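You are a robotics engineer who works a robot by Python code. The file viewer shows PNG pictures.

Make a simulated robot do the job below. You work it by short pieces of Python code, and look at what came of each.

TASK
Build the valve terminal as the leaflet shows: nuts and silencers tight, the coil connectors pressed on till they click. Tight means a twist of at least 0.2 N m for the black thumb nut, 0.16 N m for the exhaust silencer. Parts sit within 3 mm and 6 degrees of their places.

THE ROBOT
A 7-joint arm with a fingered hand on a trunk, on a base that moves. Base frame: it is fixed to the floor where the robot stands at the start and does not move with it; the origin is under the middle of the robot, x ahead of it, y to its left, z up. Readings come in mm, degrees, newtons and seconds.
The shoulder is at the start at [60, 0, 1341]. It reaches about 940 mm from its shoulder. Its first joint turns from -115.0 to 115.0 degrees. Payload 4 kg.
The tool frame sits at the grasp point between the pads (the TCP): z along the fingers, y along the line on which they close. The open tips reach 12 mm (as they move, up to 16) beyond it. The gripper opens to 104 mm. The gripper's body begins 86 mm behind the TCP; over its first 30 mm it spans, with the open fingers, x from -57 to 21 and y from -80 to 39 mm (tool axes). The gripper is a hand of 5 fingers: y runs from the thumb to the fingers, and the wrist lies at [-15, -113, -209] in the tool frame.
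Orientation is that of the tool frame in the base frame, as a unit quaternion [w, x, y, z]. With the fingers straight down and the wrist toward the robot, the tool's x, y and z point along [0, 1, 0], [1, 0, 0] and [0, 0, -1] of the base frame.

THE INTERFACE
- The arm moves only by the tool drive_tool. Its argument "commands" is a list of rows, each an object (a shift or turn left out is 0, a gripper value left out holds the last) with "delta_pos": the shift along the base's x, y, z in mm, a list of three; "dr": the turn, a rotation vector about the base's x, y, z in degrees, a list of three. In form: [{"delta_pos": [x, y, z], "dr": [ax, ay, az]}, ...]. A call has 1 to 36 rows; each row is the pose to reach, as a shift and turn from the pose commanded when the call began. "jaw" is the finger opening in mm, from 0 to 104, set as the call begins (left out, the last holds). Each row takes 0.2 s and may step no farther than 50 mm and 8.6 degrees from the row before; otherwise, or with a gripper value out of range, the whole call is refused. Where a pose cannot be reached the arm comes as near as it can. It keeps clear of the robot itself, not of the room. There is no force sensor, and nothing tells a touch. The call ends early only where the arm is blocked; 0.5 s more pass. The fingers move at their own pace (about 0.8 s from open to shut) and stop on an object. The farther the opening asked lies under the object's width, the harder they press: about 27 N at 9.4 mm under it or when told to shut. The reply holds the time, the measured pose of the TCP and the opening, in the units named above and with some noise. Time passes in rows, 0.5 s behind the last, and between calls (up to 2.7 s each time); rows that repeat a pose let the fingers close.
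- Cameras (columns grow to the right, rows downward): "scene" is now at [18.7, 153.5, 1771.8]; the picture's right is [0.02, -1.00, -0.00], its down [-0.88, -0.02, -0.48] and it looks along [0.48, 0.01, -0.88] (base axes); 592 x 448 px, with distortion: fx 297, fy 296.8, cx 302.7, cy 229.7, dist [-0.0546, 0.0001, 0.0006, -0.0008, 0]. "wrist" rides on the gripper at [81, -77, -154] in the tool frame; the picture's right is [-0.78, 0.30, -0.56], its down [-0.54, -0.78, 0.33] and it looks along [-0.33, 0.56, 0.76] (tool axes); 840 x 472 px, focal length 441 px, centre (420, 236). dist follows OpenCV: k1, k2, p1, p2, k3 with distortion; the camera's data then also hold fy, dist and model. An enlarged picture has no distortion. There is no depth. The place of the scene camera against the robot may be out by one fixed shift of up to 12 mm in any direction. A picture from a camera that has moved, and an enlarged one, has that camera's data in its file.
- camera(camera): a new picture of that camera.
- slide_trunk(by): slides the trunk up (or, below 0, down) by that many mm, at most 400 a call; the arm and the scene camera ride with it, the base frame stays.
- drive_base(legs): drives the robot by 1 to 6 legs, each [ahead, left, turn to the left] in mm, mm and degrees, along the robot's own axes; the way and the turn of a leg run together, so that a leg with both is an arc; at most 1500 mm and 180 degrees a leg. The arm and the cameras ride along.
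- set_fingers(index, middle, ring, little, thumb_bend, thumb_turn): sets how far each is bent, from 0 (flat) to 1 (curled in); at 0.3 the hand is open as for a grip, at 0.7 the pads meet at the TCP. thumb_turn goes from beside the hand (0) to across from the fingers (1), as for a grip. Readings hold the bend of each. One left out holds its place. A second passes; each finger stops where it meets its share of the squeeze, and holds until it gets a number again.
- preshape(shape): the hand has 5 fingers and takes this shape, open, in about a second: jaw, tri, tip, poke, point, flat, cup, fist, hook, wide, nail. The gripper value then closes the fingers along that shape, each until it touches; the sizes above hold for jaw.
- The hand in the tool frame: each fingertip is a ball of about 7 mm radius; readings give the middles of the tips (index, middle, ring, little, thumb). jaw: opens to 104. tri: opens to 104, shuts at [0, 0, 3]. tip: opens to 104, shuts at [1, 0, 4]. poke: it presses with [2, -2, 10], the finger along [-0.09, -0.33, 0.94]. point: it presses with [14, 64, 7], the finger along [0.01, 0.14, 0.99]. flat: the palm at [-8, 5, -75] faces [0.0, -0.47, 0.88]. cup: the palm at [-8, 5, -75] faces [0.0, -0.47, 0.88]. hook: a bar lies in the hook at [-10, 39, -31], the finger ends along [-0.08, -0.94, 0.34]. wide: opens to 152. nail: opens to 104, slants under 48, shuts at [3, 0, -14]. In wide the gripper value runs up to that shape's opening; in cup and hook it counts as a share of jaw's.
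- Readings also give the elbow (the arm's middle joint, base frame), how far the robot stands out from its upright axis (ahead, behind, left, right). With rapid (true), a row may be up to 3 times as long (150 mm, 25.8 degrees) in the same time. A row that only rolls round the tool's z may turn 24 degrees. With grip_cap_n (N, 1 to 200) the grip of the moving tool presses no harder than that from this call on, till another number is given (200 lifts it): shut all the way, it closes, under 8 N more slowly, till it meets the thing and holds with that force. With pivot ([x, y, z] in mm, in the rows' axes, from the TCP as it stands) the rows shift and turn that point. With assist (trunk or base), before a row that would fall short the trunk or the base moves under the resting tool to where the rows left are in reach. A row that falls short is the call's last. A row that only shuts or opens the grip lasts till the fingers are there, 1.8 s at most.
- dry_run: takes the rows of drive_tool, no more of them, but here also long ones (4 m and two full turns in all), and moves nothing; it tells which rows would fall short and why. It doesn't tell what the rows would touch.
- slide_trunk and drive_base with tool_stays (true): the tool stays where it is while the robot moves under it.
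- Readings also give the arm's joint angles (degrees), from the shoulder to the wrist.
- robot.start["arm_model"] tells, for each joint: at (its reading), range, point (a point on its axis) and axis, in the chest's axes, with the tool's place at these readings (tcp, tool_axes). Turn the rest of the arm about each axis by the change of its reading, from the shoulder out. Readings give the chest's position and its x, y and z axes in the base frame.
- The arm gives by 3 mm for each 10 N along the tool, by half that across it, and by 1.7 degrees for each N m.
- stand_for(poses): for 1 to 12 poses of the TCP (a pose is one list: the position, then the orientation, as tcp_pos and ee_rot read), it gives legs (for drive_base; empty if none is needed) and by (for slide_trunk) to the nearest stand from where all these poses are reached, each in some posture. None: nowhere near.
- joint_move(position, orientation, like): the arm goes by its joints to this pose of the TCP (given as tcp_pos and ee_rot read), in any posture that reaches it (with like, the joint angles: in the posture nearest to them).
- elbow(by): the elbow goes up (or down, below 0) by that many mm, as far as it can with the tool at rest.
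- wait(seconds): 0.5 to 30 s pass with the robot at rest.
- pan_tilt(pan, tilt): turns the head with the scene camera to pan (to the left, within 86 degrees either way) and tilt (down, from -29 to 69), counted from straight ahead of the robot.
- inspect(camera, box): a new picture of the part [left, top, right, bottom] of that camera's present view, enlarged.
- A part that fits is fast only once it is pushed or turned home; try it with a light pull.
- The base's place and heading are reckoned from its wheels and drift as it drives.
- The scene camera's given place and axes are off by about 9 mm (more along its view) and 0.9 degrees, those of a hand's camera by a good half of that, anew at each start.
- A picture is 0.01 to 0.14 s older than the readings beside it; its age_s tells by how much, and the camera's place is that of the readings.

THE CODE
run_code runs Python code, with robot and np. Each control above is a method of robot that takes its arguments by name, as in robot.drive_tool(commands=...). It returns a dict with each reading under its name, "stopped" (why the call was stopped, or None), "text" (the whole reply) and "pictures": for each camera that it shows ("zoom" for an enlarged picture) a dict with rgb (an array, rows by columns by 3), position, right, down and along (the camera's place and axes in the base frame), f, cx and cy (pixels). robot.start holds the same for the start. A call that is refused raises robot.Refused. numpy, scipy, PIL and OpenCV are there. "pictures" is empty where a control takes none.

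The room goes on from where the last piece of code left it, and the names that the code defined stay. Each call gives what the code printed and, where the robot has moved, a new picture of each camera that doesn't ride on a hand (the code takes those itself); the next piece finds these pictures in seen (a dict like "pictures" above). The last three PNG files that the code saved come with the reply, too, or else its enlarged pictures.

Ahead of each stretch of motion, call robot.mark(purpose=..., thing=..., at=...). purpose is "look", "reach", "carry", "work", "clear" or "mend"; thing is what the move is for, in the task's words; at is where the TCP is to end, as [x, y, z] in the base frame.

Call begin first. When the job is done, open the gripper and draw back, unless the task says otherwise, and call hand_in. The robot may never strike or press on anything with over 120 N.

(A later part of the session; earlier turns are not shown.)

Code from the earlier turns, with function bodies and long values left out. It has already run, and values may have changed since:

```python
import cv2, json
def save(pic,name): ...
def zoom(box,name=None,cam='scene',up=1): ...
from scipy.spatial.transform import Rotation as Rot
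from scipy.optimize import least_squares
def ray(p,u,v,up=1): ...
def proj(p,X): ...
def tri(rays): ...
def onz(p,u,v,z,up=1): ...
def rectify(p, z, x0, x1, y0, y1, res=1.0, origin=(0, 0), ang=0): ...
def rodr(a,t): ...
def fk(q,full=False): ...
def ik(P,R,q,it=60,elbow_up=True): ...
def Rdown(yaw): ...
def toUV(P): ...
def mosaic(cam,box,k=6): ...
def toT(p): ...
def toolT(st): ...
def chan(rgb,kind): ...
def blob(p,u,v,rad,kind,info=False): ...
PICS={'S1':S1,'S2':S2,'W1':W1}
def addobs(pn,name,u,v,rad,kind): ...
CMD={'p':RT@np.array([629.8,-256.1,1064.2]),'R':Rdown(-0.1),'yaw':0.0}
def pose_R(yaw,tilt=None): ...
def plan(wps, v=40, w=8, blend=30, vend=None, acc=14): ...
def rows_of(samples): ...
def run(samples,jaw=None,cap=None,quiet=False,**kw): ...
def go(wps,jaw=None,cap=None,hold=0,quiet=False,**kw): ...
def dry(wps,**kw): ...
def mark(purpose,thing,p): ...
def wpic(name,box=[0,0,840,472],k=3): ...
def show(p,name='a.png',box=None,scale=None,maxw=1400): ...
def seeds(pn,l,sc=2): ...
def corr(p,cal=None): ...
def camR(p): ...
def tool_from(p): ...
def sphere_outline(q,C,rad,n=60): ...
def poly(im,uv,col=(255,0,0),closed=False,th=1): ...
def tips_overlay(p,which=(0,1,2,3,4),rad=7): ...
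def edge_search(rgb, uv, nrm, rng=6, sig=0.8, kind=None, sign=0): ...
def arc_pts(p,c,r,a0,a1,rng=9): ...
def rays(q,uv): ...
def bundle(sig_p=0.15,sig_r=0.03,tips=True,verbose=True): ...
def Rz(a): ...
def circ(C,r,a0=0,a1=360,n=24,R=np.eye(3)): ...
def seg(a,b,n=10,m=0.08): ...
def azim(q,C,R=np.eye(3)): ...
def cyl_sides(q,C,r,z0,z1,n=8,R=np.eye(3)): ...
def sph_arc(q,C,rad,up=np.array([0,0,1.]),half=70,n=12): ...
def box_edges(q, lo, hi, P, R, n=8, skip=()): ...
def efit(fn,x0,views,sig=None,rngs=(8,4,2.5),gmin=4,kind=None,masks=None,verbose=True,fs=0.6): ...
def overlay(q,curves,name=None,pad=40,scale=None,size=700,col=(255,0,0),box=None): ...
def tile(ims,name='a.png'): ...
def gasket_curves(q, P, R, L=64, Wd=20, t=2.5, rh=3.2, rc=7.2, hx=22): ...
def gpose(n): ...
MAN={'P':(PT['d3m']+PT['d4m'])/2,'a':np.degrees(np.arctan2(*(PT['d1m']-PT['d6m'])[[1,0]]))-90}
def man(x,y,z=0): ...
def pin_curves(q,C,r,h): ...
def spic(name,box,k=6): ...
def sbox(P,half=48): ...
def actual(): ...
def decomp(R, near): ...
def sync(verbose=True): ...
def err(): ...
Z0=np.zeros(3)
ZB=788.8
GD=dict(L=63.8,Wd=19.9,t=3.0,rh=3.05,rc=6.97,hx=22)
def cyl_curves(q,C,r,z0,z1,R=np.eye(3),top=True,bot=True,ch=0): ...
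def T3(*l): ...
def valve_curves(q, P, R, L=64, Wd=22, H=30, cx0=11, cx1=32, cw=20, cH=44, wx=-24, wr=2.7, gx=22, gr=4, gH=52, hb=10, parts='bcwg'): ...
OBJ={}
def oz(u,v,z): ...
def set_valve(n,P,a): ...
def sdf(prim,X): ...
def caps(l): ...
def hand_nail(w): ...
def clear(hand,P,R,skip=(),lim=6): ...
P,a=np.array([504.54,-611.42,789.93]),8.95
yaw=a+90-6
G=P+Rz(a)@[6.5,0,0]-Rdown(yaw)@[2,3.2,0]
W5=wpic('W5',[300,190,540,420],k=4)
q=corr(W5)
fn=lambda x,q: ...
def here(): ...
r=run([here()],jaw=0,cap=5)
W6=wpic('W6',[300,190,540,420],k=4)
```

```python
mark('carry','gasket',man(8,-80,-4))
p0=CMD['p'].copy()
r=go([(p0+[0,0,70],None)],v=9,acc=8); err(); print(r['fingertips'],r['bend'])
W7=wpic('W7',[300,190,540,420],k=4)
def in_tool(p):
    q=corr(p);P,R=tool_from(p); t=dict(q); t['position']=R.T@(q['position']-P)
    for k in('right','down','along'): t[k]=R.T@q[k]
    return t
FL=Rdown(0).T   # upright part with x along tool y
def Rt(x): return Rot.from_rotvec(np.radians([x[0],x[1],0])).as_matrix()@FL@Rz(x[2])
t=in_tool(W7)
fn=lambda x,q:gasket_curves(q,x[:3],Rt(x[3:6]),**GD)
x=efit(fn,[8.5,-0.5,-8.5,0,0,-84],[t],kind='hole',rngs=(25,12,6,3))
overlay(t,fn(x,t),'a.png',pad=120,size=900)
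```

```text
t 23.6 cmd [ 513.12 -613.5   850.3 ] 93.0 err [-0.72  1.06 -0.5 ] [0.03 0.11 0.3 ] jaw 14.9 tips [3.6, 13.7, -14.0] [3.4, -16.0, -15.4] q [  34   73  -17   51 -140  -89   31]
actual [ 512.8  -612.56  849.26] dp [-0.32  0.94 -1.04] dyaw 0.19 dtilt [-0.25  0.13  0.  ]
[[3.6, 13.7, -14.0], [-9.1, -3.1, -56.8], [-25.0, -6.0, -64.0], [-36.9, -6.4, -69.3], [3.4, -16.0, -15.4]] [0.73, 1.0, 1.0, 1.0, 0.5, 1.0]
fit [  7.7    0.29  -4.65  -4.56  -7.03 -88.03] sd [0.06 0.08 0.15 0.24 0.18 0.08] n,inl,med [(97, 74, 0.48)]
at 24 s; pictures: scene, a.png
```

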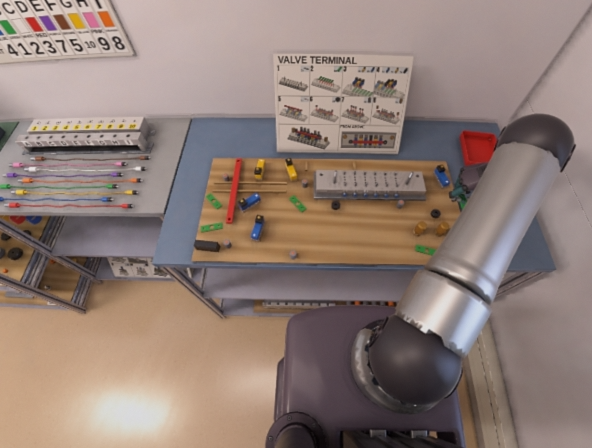

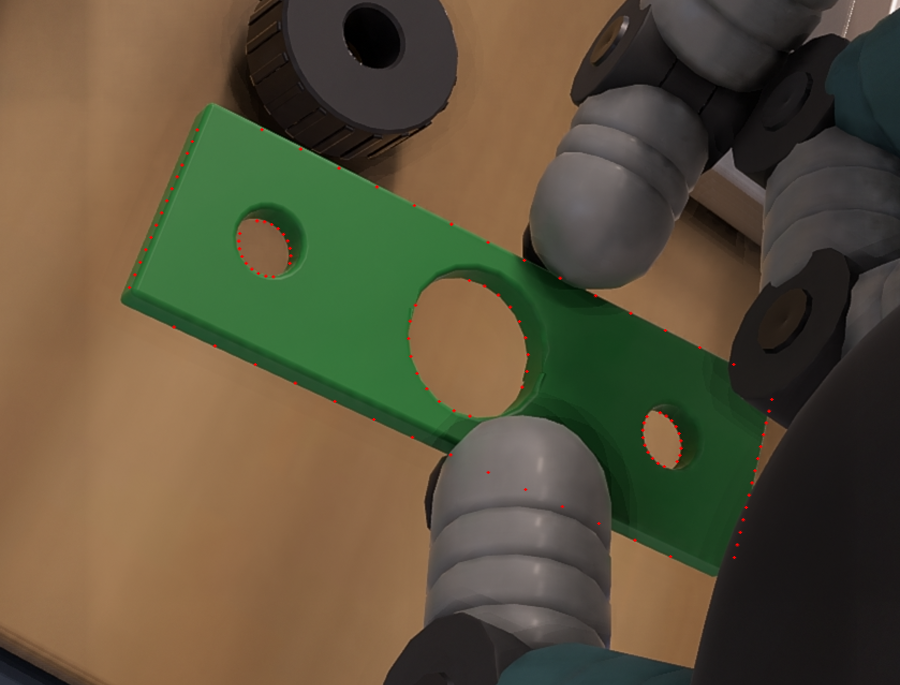

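```python
def contour_pts(q,kind,thr,box=None,step=3,minarea=30):
    c=cv2.GaussianBlur(chan(q['rgb'],kind),(0,0),0.8)*(-1 if kind=='hole' else 1)
    m=(c>thr).astype(np.uint8)
    if box is not None:
        mm=np.zeros_like(m); x0,y0,x1,y1=[int(b) for b in box]; mm[max(0,y0):y1,max(0,x0):x1]=1; m*=mm
    cs_,_=cv2.findContours(m,cv2.RETR_LIST,cv2.CHAIN_APPROX_NONE)
    l=[k[::step,0,:] for k in cs_ if cv2.contourArea(k)>minarea]
    if not l: return np.zeros((0,2))
    pts=np.vstack(l).astype(float)
    gx=cv2.Sobel(c,cv2.CV_32F,1,0,ksize=5);gy=cv2.Sobel(c,cv2.CV_32F,0,1,ksize=5); ii=pts.astype(int)
    n=np.stack([gx[ii[:,1],ii[:,0]],gy[ii[:,1],ii[:,0]]],1); n/=np.linalg.norm(n,axis=1)[:,None]+1e-9
    H,W=c.shape; ok=(pts[:,0]>4)&(pts[:,0]<W-5)&(pts[:,1]>4)&(pts[:,1]<H-5); pts,n=pts[ok],n[ok]
    off,g=edge_search(q['rgb'],pts,n,2.5,sig=0.6,kind=kind,sign=-1 if kind=='hole' else 1)
    pts=pts+off[:,None]*n
    if q.get('mask') is not None: pts=pts[~q['mask'][pts[:,1].astype(int).clip(0,H-1),pts[:,0].astype(int).clip(0,W-1)]]
    return pts
def g_sdf2(Y,L,Wd,rh,rc,hx):
    d=np.abs(Y[...,:2])-[L/2,Wd/2]; s=np.linalg.norm(np.maximum(d,0),axis=-1)+np.minimum(d.max(-1),0)
    return np.maximum(s,np.maximum(rc-np.hypot(Y[...,0],Y[...,1]),rh-np.hypot(np.abs(Y[...,0])-hx,Y[...,1])))
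def g_res(q,D,P,R,L,Wd,t,rh,rc,hx):
    o=R.T@(q['position']-P); d=D@R; zs=np.linspace(-t/2,t/2,5)
    Y=o+d[:,None,:]*((zs[None,:]-o[2])/d[:,2:3])[...,None]
    return g_sdf2(Y,L,Wd,rh,rc,hx).min(1)
def cfit(resf,x0,sig,scales=(2,0.8,0.3,0.12),verbose=True):
    x=np.array(x0,float);xp=x.copy()
    for sc in scales:
        def f(x):
            e=resf(x)/sc; return np.r_[np.sign(e)*np.sqrt(np.log1p(e*e))*0.6,(x-xp)/np.array(sig,float)]
        s=least_squares(f,x,x_scale='jac',max_nfev=60); x=s.x
    e=resf(x); sd=np.sqrt(np.diag(np.linalg.pinv(s.jac.T@s.jac)))
    if verbose: print('cfit',x,'sd',sd,'n',len(e),'inl',int((np.abs(e)<0.2).sum()),'med %.3f'%np.median(np.abs(e)))
    return x
pts=contour_pts(t,'green',8); D=rays(t,pts)
x=cfit(lambda x:g_res(t,D,x[:3],Rt(x[3:6]),**GD),[8.5,-0.5,-8.5,0,0,-86],[5,5,5,10,10,10])
overlay(t,fn(x,t),'a.png',pad=120,size=900)
x2=cfit(lambda x:g_res(t,D,x[:3],Rt(x[3:6]),*x[6:],22),np.r_[x,63.8,19.9,3,3.05,6.97],[5,5,5,10,10,10,1,1,1,1,1])
for k in('W4','W5','W6'):
    q=corr(PICS[k]); b=proj(q,P+np.array([[-40,-20,0],[40,-20,0],[40,20,0],[-40,20,0]])); D=rays(q,contour_pts(q,'green',8,np.r_[b.min(0),b.max(0)]))
    print(k,tool_from(PICS[k])[0])
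    cfit(lambda x:g_res(q,D,x[:3],Rot.from_rotvec(np.radians([x[3],x[4],0])).as_matrix()@Rz(x[5]),*x[6:],22),np.r_[P,0,0,a,63.8,19.9,3,3.05,6.97],[5,5,5,10,10,10,1,1,1,1,1])
```

```text
cfit [  8.85  -0.84  -6.87  -3.26  -5.63 -87.69] sd [0.07 0.09 0.17 0.27 0.18 0.08] n 707 inl 573 med 0.076
cfit [  9.18  -1.24  -7.62  -2.91  -5.07 -87.41  63.64  19.66   3.19   3.22   7.05] sd [0.15 0.17 0.33 0.42 0.23 0.11 0.12 0.1  0.15 0.04 0.04] n 707 inl 575 med 0.046
W4 [ 513.22 -610.65  793.98]
cfit [ 504.43 -611.68  790.29    0.38    0.17    9.06   63.72   20.04    2.89    2.79    6.8 ] sd [0.2  0.31 0.55 0.39 0.3  0.15 0.2  0.15 0.18 0.06 0.05] n 479 inl 405 med 0.027
W5 [ 511.8  -613.24  781.16]
cfit [ 503.75 -611.38  789.58    0.3     0.16    8.94   64.01   20.11    2.96    2.97    6.83] sd [0.2  0.26 0.44 0.38 0.23 0.11 0.15 0.12 0.13 0.05 0.04] n 644 inl 574 med 0.023
W6 [ 513.54 -611.75  781.29]
cfit [ 505.28 -613.59  790.55    0.55    0.47    7.93   63.7    19.82    3.09    2.93    6.85] sd [0.18 0.23 0.4  0.36 0.23 0.11 0.15 0.12 0.14 0.05 0.05] n 661 inl 530 med 0.036
at 24 s; pictures: a.png
```

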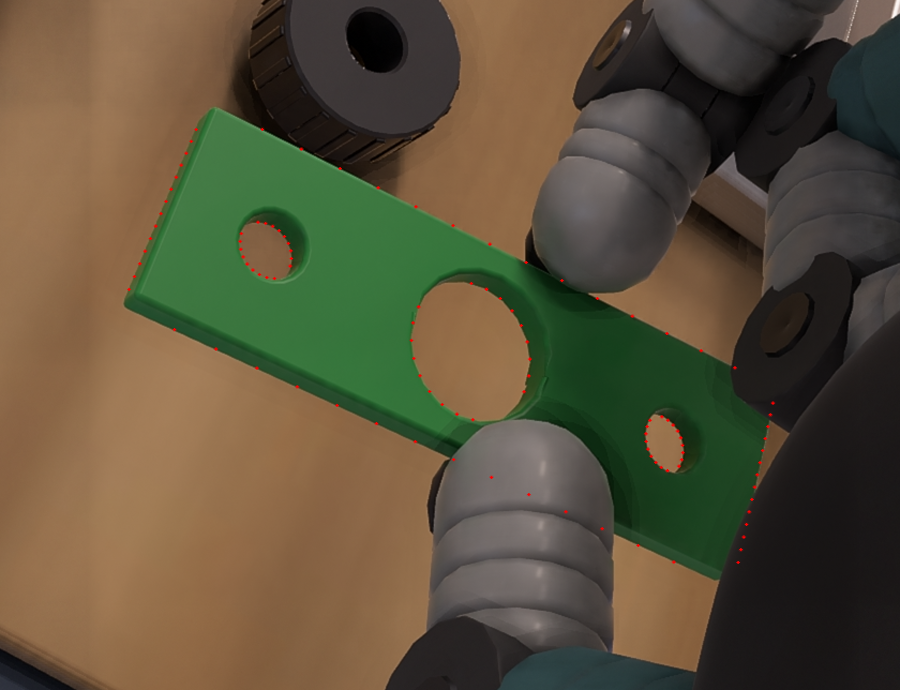

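```python
GD=dict(L=63.8,Wd=19.9,t=3.0,rh=3.0,rc=6.9,hx=22)
def fit_held_gasket(p,x0=None,verbose=True):
    t=in_tool(p); x0=[8.5,-0.5,-7.5,0,0,-88] if x0 is None else list(x0[:6])
    b=proj(t,np.array(x0[:3])+np.array([[i,j,0] for i in(-38,38) for j in(-16,16)])); 
    pts=contour_pts(t,'green',8,np.r_[b.min(0),b.max(0)]); D=rays(t,pts)
    x=cfit(lambda x:g_res(t,D,x[:3],Rt(x[3:6]),**GD)+x[6],x0+[0],[5,5,5,10,10,10,.3],verbose=verbose)
    return x,t
xh,t=fit_held_gasket(W7)
HELD=(xh[:3],Rt(xh[3:6]))
def tool_for(Pobj,Robj,held=None):
    held=HELD if held is None else held
    R=Robj@held[1].T; return Pobj-R@held[0],R
def wp(P,R,near=None):
    yaw,tl=decomp(R,CMD['yaw'] if near is None else near); return (P,yaw,tl)
st=6
Rg=Rz(MAN['a'])
for h in(19.5,6,3):
    P,R=tool_for(man(0,112-32*st,h),Rg); print(P,wp(P,R)[1:],clear(hand_nail(15),P,R,lim=8))
```

```text
cfit [  9.33  -1.41  -7.93  -3.1   -4.99 -87.38   0.11] sd [0.1  0.12 0.23 0.27 0.21 0.09 0.01] n 707 inl 567 med 0.050
[ 609.56 -437.71  835.31] (np.float64(87.83479538702477), array([ 3.1 ,  4.99, -0.  ])) [('studs', 'thP', 6.7)]
[ 609.56 -437.71  821.81] (np.float64(87.83479538702477), array([ 3.1 ,  4.99, -0.  ])) [('man', 'idxD', 3.5), ('pins', 'idxM', 1.9), ('studs', 'thP', 6.7)]
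[ 609.56 -437.71  818.81] (np.float64(87.83479538702477), array([ 3.1 ,  4.99, -0.  ])) [('man', 'idxD', 0.5), ('pins', 'midP', 1.5), ('studs', 'thP', 6.7)]
at 24 s; pictures: none, as the robot has not moved
```

```python
def with_held(hand,held,kind):
    l=[]
    if kind=='g': l=[('held',[-31,y,0],[31,y,0],1.5) for y in(-8.5,0,8.5)]
    if kind=='v': l=[('held',[-29,y,z],[29,y,z],4) for y in(-6,6) for z in(4,14,24)]
    X,r,nm=caps(l); return np.vstack([hand[0],X@held[1].T+held[0]]),np.r_[hand[1],r],hand[2]+nm
def check(wps,hand,skip=(),lim=5,**kw):
    s=np.array([here()]+plan(wps,**kw)); worst={}
    for a,b in zip(s[:-1],s[1:]):
        for u in np.linspace(0,1,5)[1:]:
            x=a+(b-a)*u
            for n,part,d in clear(hand,x[:3],pose_R(x[3],x[4:]),skip,lim):
                if (n,part) not in worst or d<worst[(n,part)][0]: worst[(n,part)]=(d,tuple(x[:4].round().astype(int).tolist()))
    print('rows',len(s)-1,'clearance',worst); return min([v[0] for v in worst.values()]+[lim])
def soft_target(Pobj,Robj,held,ft=(0.3,0.5)):
    P,R=tool_for(Pobj,Robj,held); yaw,tl=decomp(R,CMD['yaw']); tl=tl*np.array([ft[0],ft[1],0]); R=pose_R(yaw,tl)
    return (Pobj-R@held[0],yaw,tl)
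del OBJ['gA']
sync()
w1=soft_target(man(0,112-32*st,20.5),Rg,HELD); print(w1)
wps=[([530,-590,895],None),(np.r_[w1[0][:2],900],)+w1[1:],w1]
check(wps,with_held(hand_nail(15),HELD,'g'),blend=20,v=30); print(dry(wps))
for h in(6,):
    w2=soft_target(man(0,112-32*st,h),Rg,HELD); print(clear(hand_nail(15),w2[0],pose_R(*w2[1:]),lim=8),clear(hand_nail(27),w2[0],pose_R(*w2[1:]),lim=8))
```

```text
sync dp [-0.32  0.94 -1.04] dyaw 0.19 dtilt [-0.25  0.13  0.  ]
(array([ 609.95, -437.4 ,  836.73]), np.float64(87.83479538702477), array([ 0.93,  2.5 , -0.  ]))
rows 11 clearance {('pins', 'held'): (3.9, (610, -437, 837, 88))}
every row is in reach

[('man', 'idxD', 4.5), ('pins', 'idxM', 2.4), ('studs', 'thM', 5.0)] [('man', 'idxD', 4.4), ('pins', 'idxD', 2.9), ('studs', 'thM', 6.0)]
at 24 s; pictures: scene
```

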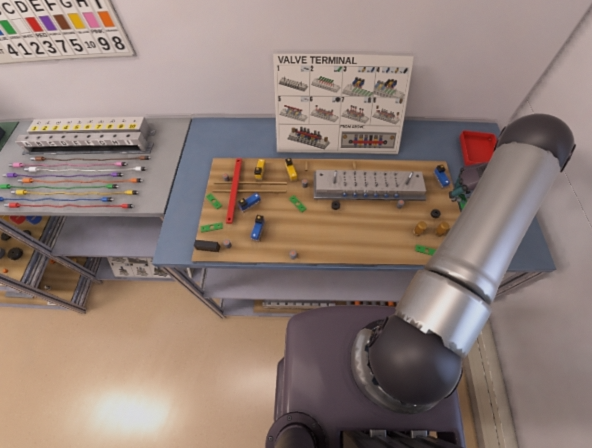

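```python
r=go(wps,blend=20,v=26,acc=9); err()
W8=wpic('W8',[150,40,570,430],k=4); show(W8,'a.png')
xh2,t=fit_held_gasket(W8,xh)
```

```text
t 27.0 cmd [ 609.95 -437.4   836.73] 87.8 err [-0.22  0.44 -0.03] [ 0.08 -0.27 -0.06] jaw 14.9 tips [3.6, 13.7, -14.0] [3.4, -16.0, -15.4] q [  16   72  -13   56 -133  -77   50]
actual [ 608.59 -436.    837.45] dp [-1.36  1.4   0.72] dyaw -0.12 dtilt [-0.06 -0.37  0.  ]
cfit [  8.96  -1.07  -6.91  -3.2   -7.51 -87.5    0.1 ] sd [0.1  0.12 0.23 0.29 0.22 0.1  0.01] n 710 inl 562 med 0.040
at 27 s; pictures: scene, a.png
```

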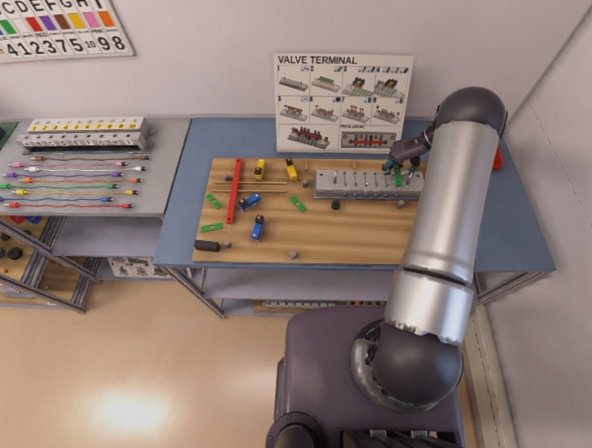

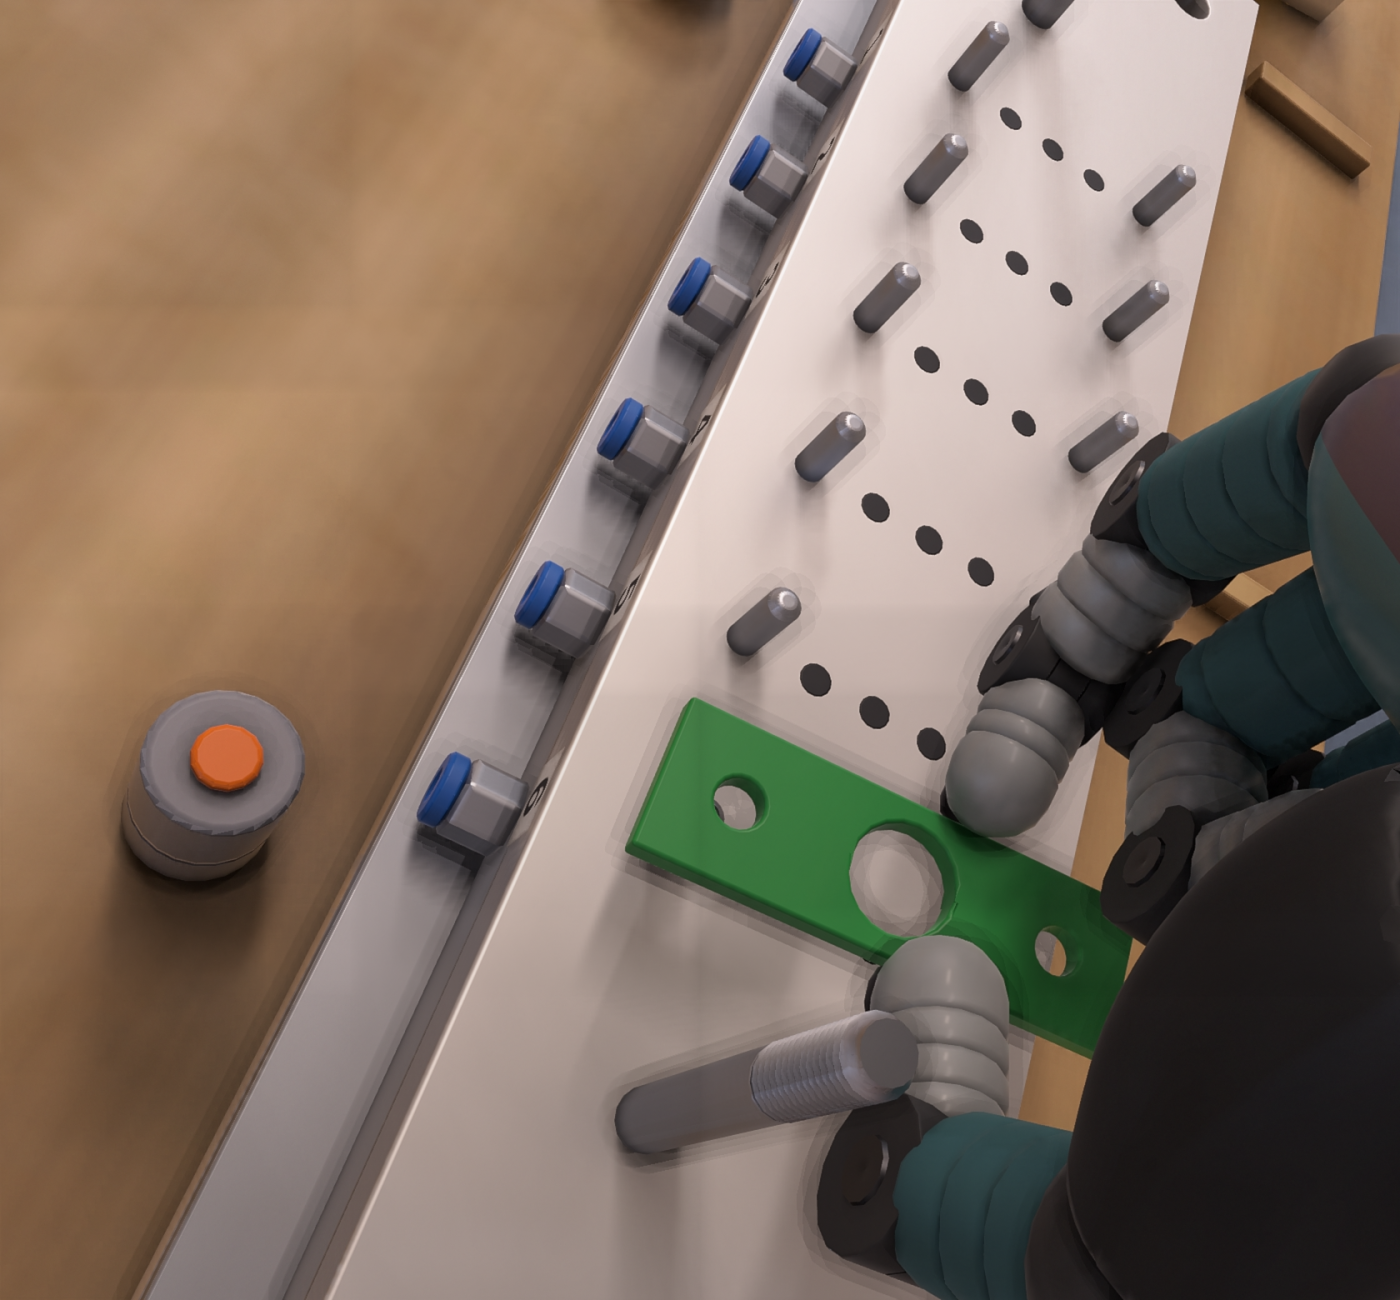

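```python
def shift_cam(q,x,C=None):
    C=MAN['P'] if C is None else C
    Rm=Rot.from_rotvec(np.radians(x[3:6])).as_matrix(); t=dict(q); t['position']=C+Rm@(q['position']-C)+x[:3]
    for k in('right','down','along'): t[k]=Rm@q[k]
    return t
def hand_mask(p,hand=None,margin=2.0):
    t=in_tool(p); H,W=p['rgb'].shape[:2]; m=np.zeros((H,W),np.uint8)
    pol=np.array([(805,215),(880,203),(1050,285),(1260,445),(1260,708),(700,708),(700,560),(740,470),(800,300)])/1.5
    pol=(pol-[420,236])/440.7*p['f']+[p['cx'],p['cy']]; cv2.fillPoly(m,[pol.astype(np.int32)],1)
    if hand is not None:
        for X,r_,nm in zip(*hand):
            if nm in('cam','palm','palm2','knuck'): continue
            cv2.fillPoly(m,[sphere_outline(t,X,r_+margin,16).astype(np.int32)],1)
    return m>0
def find_dots(q,mask=None,which=None):
    out=[]
    for i in range(6):
        for xx in(-10,0,10):
            if which is not None and not which(i+1,xx): continue
            X=man(xx,80-32*i,0); c=proj(q,circ(X,2.0,n=25)[:-1]); uv=proj(q,X)[0]; H,W=q['rgb'].shape[:2]
            if not(0<uv[0]<W and 0<uv[1]<H) or (mask is not None and mask[int(uv[1]),int(uv[0])]): continue
            ev=np.sqrt(np.linalg.eigvalsh(np.cov(c.T,bias=True))*2)
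            b=blob(q,*uv,ev[1]*1.1,'dark',True)
            if b is not None and b[3]>0.99 and np.all(np.abs(b[2]/ev-1)<0.17): out.append((X,b[:2],b[2]/ev))
    return out
def fit_man(p,mask=None,which=None,x0=None,verbose=True):
    q=corr(p); x=np.zeros(6) if x0 is None else np.array(x0,float)
    for it in range(3):
        d=find_dots(shift_cam(q,x),mask,which)
        if len(d)<2: print('few dots',len(d)); return None
        X=np.array([a[0] for a in d]);uv=np.array([a[1] for a in d])
        f=lambda x:np.r_[(proj(shift_cam(q,x),X)-uv).ravel()/0.25,x/np.array([2,2,2,.3,.3,.4])]
        s=least_squares(f,x,loss='soft_l1');x=s.x
    e=proj(shift_cam(q,x),X)-uv
    if verbose: print('man',x,'sd',np.sqrt(np.diag(np.linalg.inv(s.jac.T@s.jac))),'n',len(d),'rms %.2f'%np.sqrt((e**2).mean()),'size',np.mean([a[2] for a in d],0))
    return x
def true_tool(p,x):
    P,R=tool_from(p); Rm=Rot.from_rotvec(np.radians(x[3:6])).as_matrix(); return MAN['P']+Rm@(P-MAN['P'])+x[:3],Rm@R
def inman(X): return (np.array(X)-MAN['P'])@Rz(MAN['a'])
xm=fit_man(W8,hand_mask(W8,hand_nail(15)))
for k in('W1','W2','W3'): fit_man(PICS[k])
P,R=true_tool(W8,xm); HELD=(xh2[:3],Rt(xh2[3:6]))
Pg,Rgk=P+R@HELD[0],R@HELD[1]
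print('holes',inman(Pg+Rgk@[22,0,0]),inman(Pg+Rgk@[-22,0,0]))
q=shift_cam(corr(W8),xm); q['mask']=hand_mask(W8,hand_nail(15))
def pin_curves2(q,C,r,h,ch=1.2):
    a=azim(q,C); return cyl_sides(q,C,r,1,h-ch-0.5)+[circ(C,r,a-60,a+60,8),circ(C+[0,0,h],r-ch,a+130,a+230,6)]
fn=lambda x,q:[c for i in range(5) for xx in x[:2] if i<3 or xx<0 for c in pin_curves2(q,man(xx,80-32*i+x[4],x[5]),x[2],x[3])]
x=efit(fn,[22,-22,2.5,14,0,0],[q]); 
fs=lambda x,q:cyl_curves(q,man(x[0],x[1],0),x[2],0,x[3],top=False)+[circ(man(x[0],x[1],x[3]),x[4])]
xs=efit(fs,[-12,-112,4,55,3],[dict(q,mask=None)],rngs=(12,6,3))
tile([overlay(q,fn(x,q),size=800),overlay(q,fs(xs,q),size=600)])
```

```text
few dots 0
few dots 0
few dots 0
few dots 0
Traceback (most recent call last):
  File "code35", line 43, in <module>
    P,R=true_tool(W8,xm); HELD=(xh2[:3],Rt(xh2[3:6]))
        ~~~~~~~~~^^^^^^^
  File "code35", line 39, in true_tool
    P,R=tool_from(p); Rm=Rot.from_rotvec(np.radians(x[3:6])).as_matrix(); return MAN['P']+Rm@(P-MAN['P'])+x[:3],Rm@R
                                                    ~^^^^^
TypeError: 'NoneType' object is not subscriptable
at 27 s; pictures: none, as the robot has not moved
```

```python
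q=corr(W8)
for i in range(5):
    X=man(0,80-32*i,0); c=proj(q,circ(X,2.0,n=25)[:-1]); uv=proj(q,X)[0]
    ev=np.sqrt(np.linalg.eigvalsh(np.cov(c.T,bias=True))*2); print(uv,ev,blob(q,*uv,ev[1]*1.1,'dark',True))
```

```text
[1272.96  192.49] [ 7.64 12.9 ] (np.float64(1263.0695555111288), np.float64(179.32861855257897), array([ 9.37, 15.93]), np.float64(0.9996532183525713), np.float32(137.88417))
[1230.61  329.5 ] [ 8.72 13.67] (np.float64(1219.935753880266), np.float64(315.25085920177384), array([10.65, 16.86]), np.float64(0.9997372465437282), np.float32(143.64897))
[1182.36  485.62] [10.02 14.56] (np.float64(1170.8462162162161), np.float64(470.00157657657655), array([12.29, 17.97]), np.float64(0.9996931296740207), np.float32(144.36687))
[1126.87  665.14] [11.62 15.6 ] (np.float64(1114.41100852786), np.float64(647.91200224037), array([14.3 , 19.26]), np.float64(0.9997112387876274), np.float32(139.90897))
[1062.39  873.75] [13.58 16.86] (np.float64(1048.8835637874133), np.float64(854.5620518948447), array([16.78, 20.84]), np.float64(0.9997473030309408), np.float32(124.03521))
at 27 s; pictures: none, as the robot has not moved
```

```python
def find_dots(q,mask=None,which=None,tol=0.08):
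    out=[]
    for i in range(6):
        for xx in(-10,0,10):
            if which is not None and not which(i+1,xx): continue
            X=man(xx,80-32*i,0); c=proj(q,circ(X,2.47,n=25)[:-1]); uv=proj(q,X)[0]; H,W=q['rgb'].shape[:2]
            if not(0<uv[0]<W and 0<uv[1]<H) or (mask is not None and mask[int(uv[1]),int(uv[0])]): continue
            ev=np.sqrt(np.linalg.eigvalsh(np.cov(c.T,bias=True))*2)
            b=blob(q,*uv,ev[1]*1.1,'dark',True)
            if b is not None and b[3]>0.99 and np.all(np.abs(b[2]/ev-1)<tol): out.append((X,b[:2],b[2]/ev))
    return out
xm=fit_man(W8,hand_mask(W8,hand_nail(15)))
for k in('W1','W2','W3'): fit_man(PICS[k])
P,R=true_tool(W8,xm); HELD=(xh2[:3],Rt(xh2[3:6]))
Pg,Rgk=P+R@HELD[0],R@HELD[1]
print('tool',P,'cmd',CMD['p'],'holes',inman(Pg+Rgk@[22,0,0]),inman(Pg+Rgk@[-22,0,0]))
q=shift_cam(corr(W8),xm); q['mask']=hand_mask(W8,hand_nail(15))
def pin_curves2(q,C,r,h,ch=1.2):
    a=azim(q,C); return cyl_sides(q,C,r,1,h-ch-0.5)+[circ(C,r,a-60,a+60,8),circ(C+[0,0,h],r-ch,a+130,a+230,6)]
fn=lambda x,q:[c for i in range(5) for j,xx in enumerate(x[:2]) if i<3 or j==1 for c in pin_curves2(q,man(xx,80-32*i+x[4],x[5]),x[2],x[3])]
x=efit(fn,[22,-22,2.5,14,0,0],[q],sig=[5,5,5,5,5,.05]); 
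fs=lambda x,q:cyl_curves(q,man(x[0],x[1],0),x[2],0,x[3],top=False)+[circ(man(x[0],x[1],x[3]),x[4])]
xs=efit(fs,[-12,-112,4,55,3],[dict(q,mask=None)],rngs=(12,6,3))
tile([overlay(q,fn(x,q),size=800),overlay(q,fs(xs,q),size=600)])
```

```text
man [ 2.19 -1.67  0.41 -0.03 -0.03  0.04] sd [0.05 0.11 0.13 0.04 0.08 0.02] n 15 rms 0.02 size [1. 1.]
man [1.3  0.52 0.02 0.01 0.06 0.06] sd [0.16 0.06 0.22 0.1  0.19 0.07] n 16 rms 0.03 size [0.97 0.98]
man [ 0.27  0.22 -0.47  0.02  0.01  0.09] sd [0.25 0.15 0.26 0.1  0.17 0.09] n 14 rms 0.03 size [0.97 0.98]
man [ 0.15  0.37 -1.05 -0.1   0.04 -0.05] sd [0.38 0.49 0.37 0.07 0.14 0.07] n 15 rms 0.03 size [0.96 0.97]
tool [ 610.83 -437.66  837.91] cmd [ 609.95 -437.4   836.73] holes [ 23.06 -80.07  22.69] [-20.73 -79.84  18.47]
fit [ 22.02 -21.98   2.46  13.99   0.05   0.01] sd [0.02 0.01 0.01 0.03 0.04 0.04] n,inl,med [(234, 229, 0.08)]
fit [ -11.97 -111.95    3.87   56.21    2.97] sd [0.03 0.02 0.02 0.06 0.01] n,inl,med [(47, 40, 0.22)]
at 27 s; pictures: a.png
```

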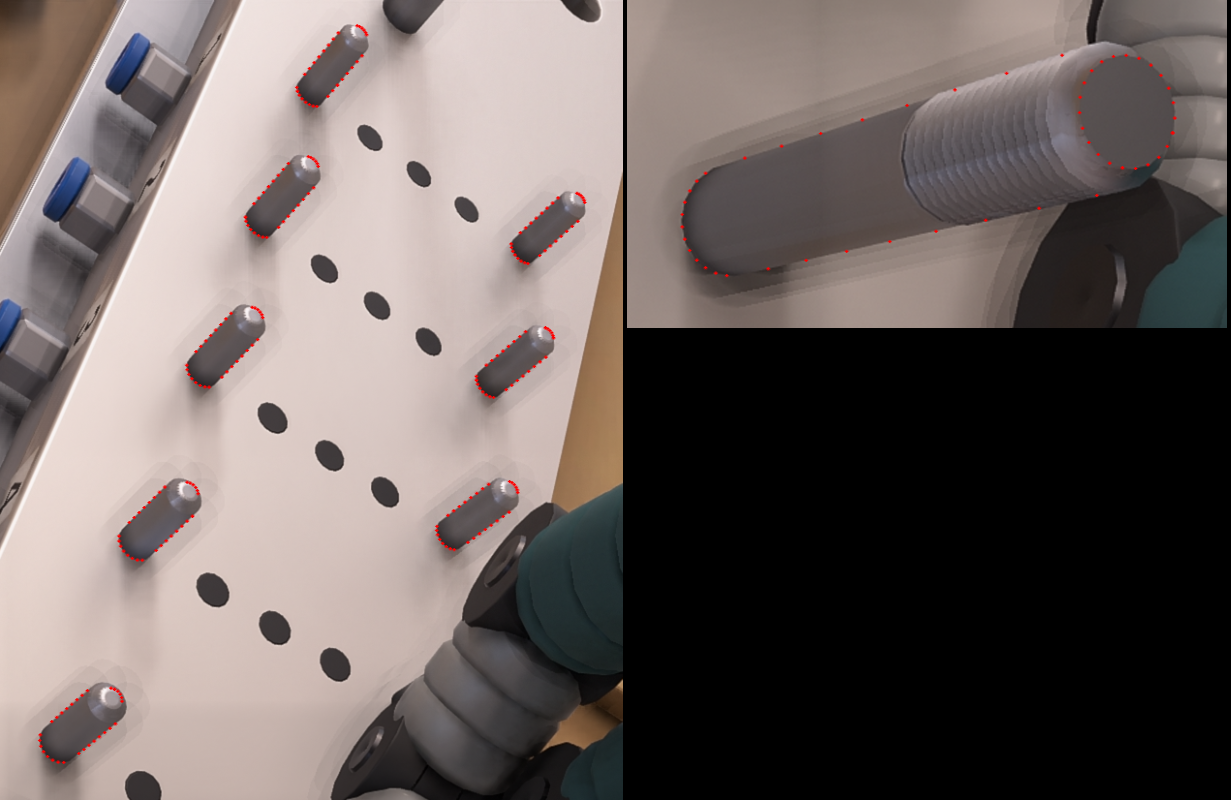

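```python
def rebase(P,R):
    yaw,tl=decomp(R,CMD['yaw']); print('rebase',P-CMD['p'],'%.2f'%(yaw-CMD['yaw']),tl-CMD['tilt']); CMD.update(p=P.copy(),R=R.copy(),yaw=yaw,tilt=tl)
def corr_target(Pobj,held,aobj,pitch_fix=0):
    # keep the tilt, fix yaw and position
    Ro=CMD['R']@held[1]; a=np.degrees(np.arctan2(Ro[1,0],Ro[0,0])); da=(aobj-a+90)%180-90
    yaw=CMD['yaw']+da; tl=CMD['tilt']+np.array([0,pitch_fix,0]); R=pose_R(yaw,tl); return (Pobj-R@held[0],yaw,tl)
rebase(P,R)
w2=corr_target(man(0,-80,18.0),HELD,MAN['a'],1.0)
r=go([w2],v=4,w=3,acc=4)
def gasket_state(name,xh,xm=None,which=None):
    global HELD
    p=wpic(name,[250,40,570,430],k=4)
    xh,t=fit_held_gasket(p,xh); HELD=(xh[:3],Rt(xh[3:6]))
    P0,R0=tool_from(p); x0=np.r_[CMD['p']-P0,0,0,0]
    xm=fit_man(p,hand_mask(p,hand_nail(15)),which,x0=x0); P,R=true_tool(p,xm)
    Pg,Rgk=P+R@HELD[0],R@HELD[1]
    print('tool-cmd',P-CMD['p'],'holes',inman(Pg+Rgk@[22,0,0]),inman(Pg+Rgk@[-22,0,0]))
    return p,xh,P,R
p,xh3,P,R=gasket_state('tmp',xh2)
```

```text
rebase [ 0.88 -0.26  1.18] -0.08 [-0.04 -0.4  -0.  ]
t 27.8 cmd [ 609.54 -437.66  835.18] 88.1 err [-0.01  0.36 -0.08] [-0.12  0.25 -0.29] jaw 14.9 tips [3.6, 13.7, -14.0] [3.4, -16.0, -15.4] q [  16   72  -13   54 -134  -78   51]
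cfit [  8.93  -1.04  -6.83  -3.22  -7.58 -87.52   0.09] sd [0.1  0.12 0.23 0.29 0.22 0.1  0.01] n 709 inl 553 med 0.039
man [ 1.27 -0.12  0.44  0.01  0.06  0.05] sd [0.06 0.13 0.15 0.05 0.09 0.02] n 14 rms 0.02 size [1. 1.]
tool-cmd [ 0.62 -0.03  0.13] holes [ 22.6  -80.07  19.77] [-21.27 -79.82  16.36]
at 28 s; pictures: scene, 177_zoom.png, 178_zoom.png, 179_zoom.png
```

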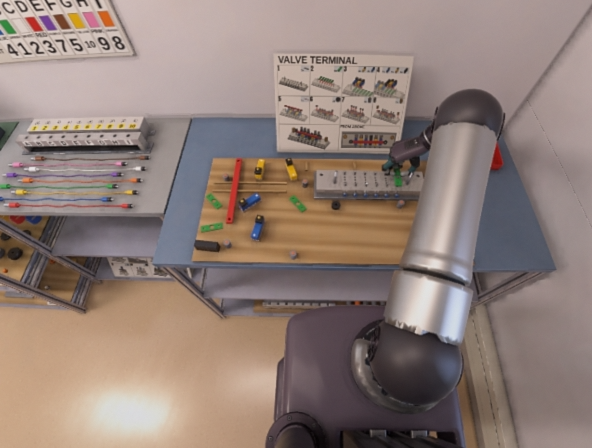

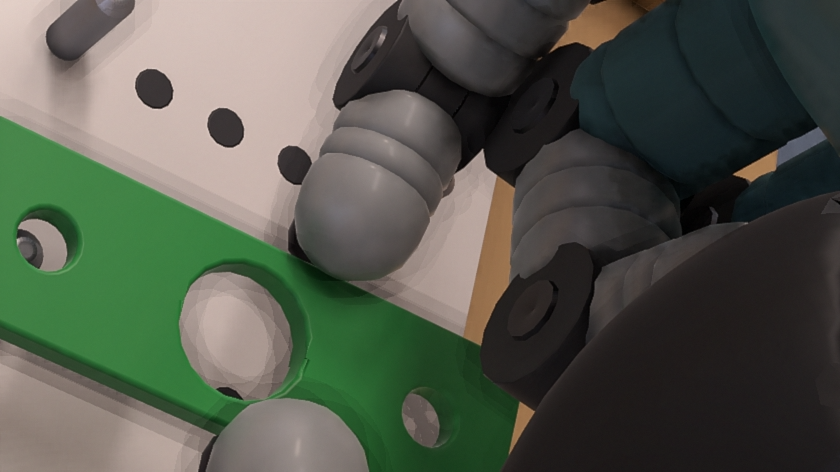

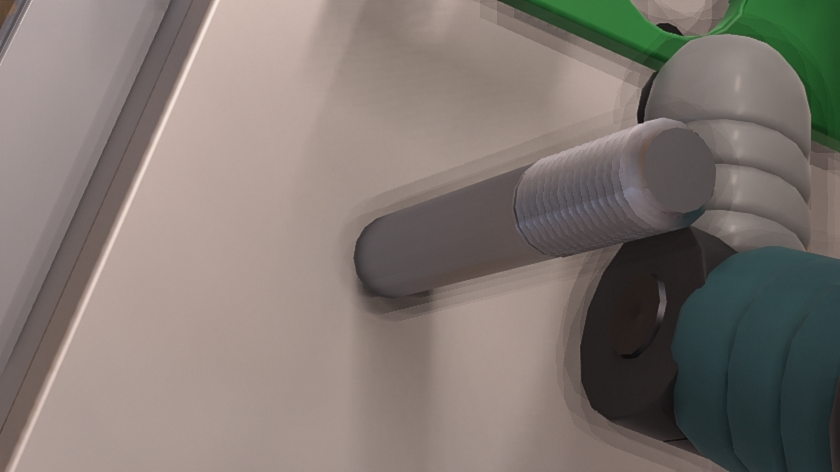

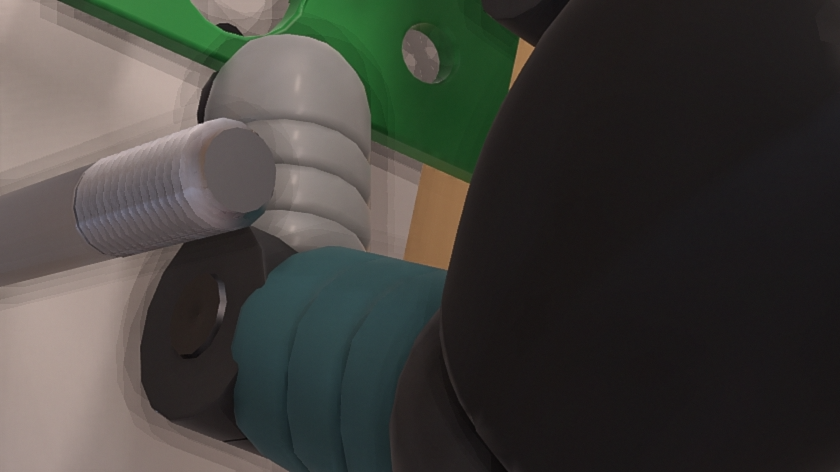

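```python
rebase(P,R)
w2=corr_target(man(0,-80,17.0),HELD,MAN['a']); w3=corr_target(man(0,-80,7.0),HELD,MAN['a'])
print(clear(hand_nail(15),w3[0],pose_R(*w3[1:]),lim=8))
r=go([w2,w3],v=2.5,w=3,acc=3,blend=0.5)
p,xh4,P,R=gasket_state('tmp',xh3); show(p,'a.png',box=[0,600,1300,1500],scale=0.6)
```

```text
rebase [ 0.62 -0.03  0.13] -0.31 [0.05 0.14 0.  ]
[('man', 'idxD', 6.5), ('pins', 'idxM', 3.3), ('studs', 'thM', 5.9)]
t 29.2 cmd [ 609.49 -437.7   824.24] 88.1 err [-2.06 -0.55 -0.54] [-0.03  0.23  0.19] jaw 14.8 tips [3.6, 13.7, -14.0] [2.7, -15.8, -14.8] q [  16   74  -13   54 -133  -78   50]
cfit [  7.79  -0.47  -5.46  -3.96 -10.25 -87.34   0.04] sd [0.09 0.11 0.22 0.3  0.26 0.11 0.01] n 797 inl 529 med 0.050
man [ 0.21 -1.15  0.67 -0.07  0.08 -0.  ] sd [0.04 0.09 0.1  0.04 0.08 0.02] n 15 rms 0.05 size [1. 1.]
tool-cmd [-0.9  -0.36  0.18] holes [ 22.02 -79.77   8.44] [-21.65 -79.98   3.07]
at 29 s; pictures: scene, a.png
```

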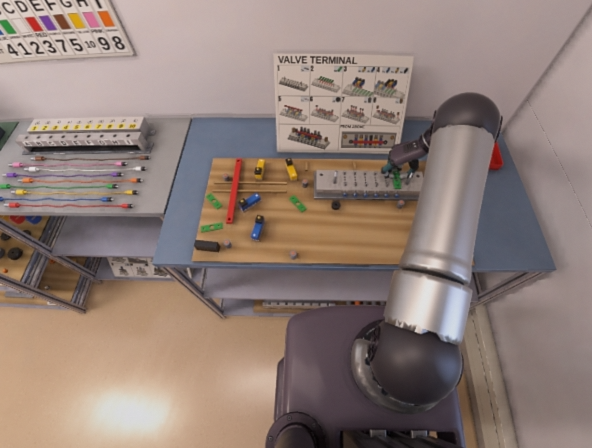

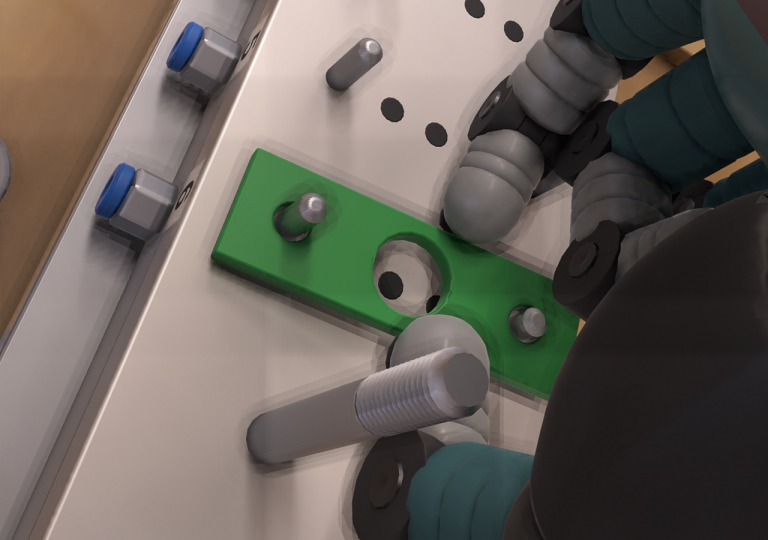

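```python
GP={g:gpose(g) for g in('gB','gC','gD','gE','gF')}
def gasket_pick_pose(P,a,yaw0,dl=0,sh=0,dy=0,dz=0):
    yaw=a+90; yaw+=180*np.round((yaw0-yaw)/180)
    G=P+Rdown(yaw)@[-dl,0,0]-Rdown(yaw+dy)@[2.5,sh,0]
    return (np.r_[G[:2],P[2]-10.0+dz],yaw+dy,Z0)
def seat_gasket(st): OBJ[f'g{st}']=[('box',man(0,112-32*st,1.5),MAN['a'],(32,10,1.5))]
for g,ys in(('gB',[2,182]),('gC',[-15,165]),('gD',[-50,130]),('gE',[-46,134]),('gF',[13,193])):
    for y0 in ys:
        w_=gasket_pick_pose(*GP[g],y0,dz=1); print(g,w_[0],round(w_[1]),clear(hand_nail(28),w_[0],Rdown(w_[1]),(g,),lim=10))
mark('clear','gasket',CMD['p']+[0,0,75])
r=run([here()],jaw=28)
seat_gasket(6)
w1=gasket_pick_pose(*GP['gB'],2,dl=2,dz=13)
wps=[(CMD['p']+[0,0,80],None),([440,-580,890],20,Z0),(w1[0]+[0,0,45],)+w1[1:],w1]
check(wps,hand_nail(28),blend=25); print(dry(wps))
p=wpic('tmp',[300,190,540,420],k=4); show(p,'a.png',scale=0.5)
```

```text
gB [ 381.71 -603.66  781.17] 2 []
gB [ 381.52 -598.67  781.17] 182 []
gC [ 378.75 -511.56  781.26] -15 [('s1', 'idxP', 9.2)]
gC [ 380.08 -506.74  781.26] 165 [('s1', 'thM', 3.3)]
gD [ 528.3  -135.67  781.26] -50 [('man', 'idxP', 8.2)]
gD [ 532.11 -132.42  781.26] 130 [('man', 'thP', 7.7)]
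gE [532.17 127.38 781.26] -46 [('rails', 'idxM', 5.5)]
gE [535.76 130.86 781.26] 134 [('rails', 'thP', 1.1)]
gF [441.32 116.74 781.25] 13 [('k', 'thP', 6.4)]
gF [440.18 121.61 781.25] 193 [('k', 'idxP', 0.1)]
t 30.7 cmd [ 609.49 -437.7   824.24] 88.1 err [-1.93 -0.52 -0.54] [-0.03  0.23  0.19] jaw 27.8 tips [2.4, 21.7, -13.0] [2.2, -21.7, -14.2] q [  16   74  -13   54 -133  -78   50]
rows 16 clearance {('pins', 'idxD'): (4.7, (609, -438, 828, 88))}
every row is in reach
at 31 s; pictures: scene, a.png
```

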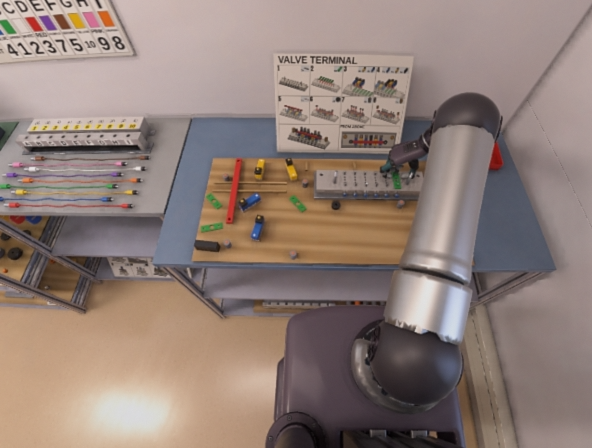

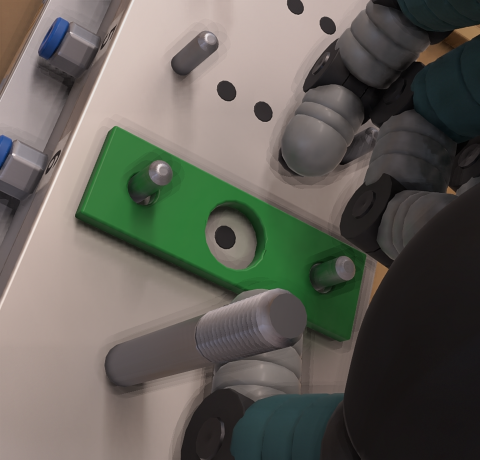

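```python
def see_gasket(g,p=None):
    # gasket pose relative to the tool, put into the commanded frame
    p=p or wpic('tmp',[280,190,540,440],k=4); t=in_tool(p); P,a=GP[g]
    Pt=CMD['R'].T@(P-CMD['p']); Rr=CMD['R'].T@Rz(a)
    b=proj(t,Pt+np.array([[i,j,0] for i in(-40,40) for j in(-18,18)])@Rr.T); D=rays(t,contour_pts(t,'green',8,np.r_[b.min(0),b.max(0)]))
    def pose(x): return CMD['R'].T@(x[:3]-CMD['p']),CMD['R'].T@Rot.from_rotvec(np.radians([x[4],x[5],0])).as_matrix()@Rz(x[3])
    x=cfit(lambda x:g_res(t,D,*pose(x),**GD)+x[6],np.r_[P,a,0,0,0],[5,5,3,5,.4,.4,.2]); print('shift',x[:3]-P,x[3]-a)
    return x[:3],x[3],p
def pick_gasket(g,P,a,dl,cap=5,sh=0,dy=0,lift=26):
    w=gasket_pick_pose(P,a,CMD['yaw'],dl,sh,dy)
    mark('reach','gasket',w[0])
    r=go([(w[0]+[0,0,6],)+w[1:],w],v=4,w=3,acc=4,blend=3)
    r=run([here()],jaw=0,cap=cap)
    return r
def lift_gasket(g,dest,x0,lift=26):
    global HELD
    mark('carry','gasket',dest)
    r=go([(CMD['p']+[0,0,lift],None)],v=8,acc=8)
    p=wpic('tmp',[280,190,540,440],k=4); xh,t=fit_held_gasket(p,x0); HELD=(xh[:3],Rt(xh[3:6]))
    overlay(t,gasket_curves(t,*HELD,**GD),'a.png',pad=80,size=480); OBJ.pop(g,None)
    return xh
mark('reach','gasket',w1[0]-[0,0,13])
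r=go(wps,blend=25)
P,a,p=see_gasket('gB')
assert np.linalg.norm(P-GP['gB'][0])<4
r=pick_gasket('gB',P,a,2)
xh=lift_gasket('gB',man(2,-48,-2),[4.5,-1,-7.5,0,0,-90])
```

```text
t 34.5 cmd [ 381.79 -605.66  793.17] 2.2 err [-0.82  0.34 -2.37] [0.   0.   0.15] jaw 27.8 tips [2.4, 21.7, -13.0] [2.2, -21.7, -14.2] q [ 42  57 -16 110 -74 -43  29]
cfit [ 383.9  -602.41  791.29   92.1    -0.09    0.     -0.01] sd [0.12 0.1  0.22 0.08 0.15 0.16 0.01] n 620 inl 568 med 0.017
shift [ 2.29 -1.24  1.11] -0.08500477897972303
t 35.8 cmd [ 384.07 -606.9   781.29] 2.1 err [-0.85 -0.49 -0.99] [ 0.06 -0.1   0.24] jaw 28.2 tips [1.5, 20.1, -14.0] [2.2, -21.7, -14.2] q [ 42  59 -16 109 -73 -43  28]
t 37.1 cmd [ 384.07 -606.9   781.29] 2.1 err [-1.26 -0.59 -0.99] [0.   0.   0.24] jaw 14.9 tips [2.9, 14.0, -13.3] [3.2, -16.6, -14.0] q [ 42  59 -16 109 -73 -43  28]
t 38.3 cmd [ 384.07 -606.9   807.29] 2.1 err [-1.83 -0.95 -2.09] [0.1  0.06 0.14] jaw 14.6 tips [3.5, 15.1, -13.3] [2.9, -16.1, -15.1] q [ 42  55 -17 111 -76 -43  31]
cfit [  5.07  -0.3   -6.15  -3.1  -11.48 -91.59   0.03] sd [0.09 0.11 0.2  0.26 0.32 0.14 0.01] n 667 inl 510 med 0.038
at 38 s; pictures: scene, a.png
```

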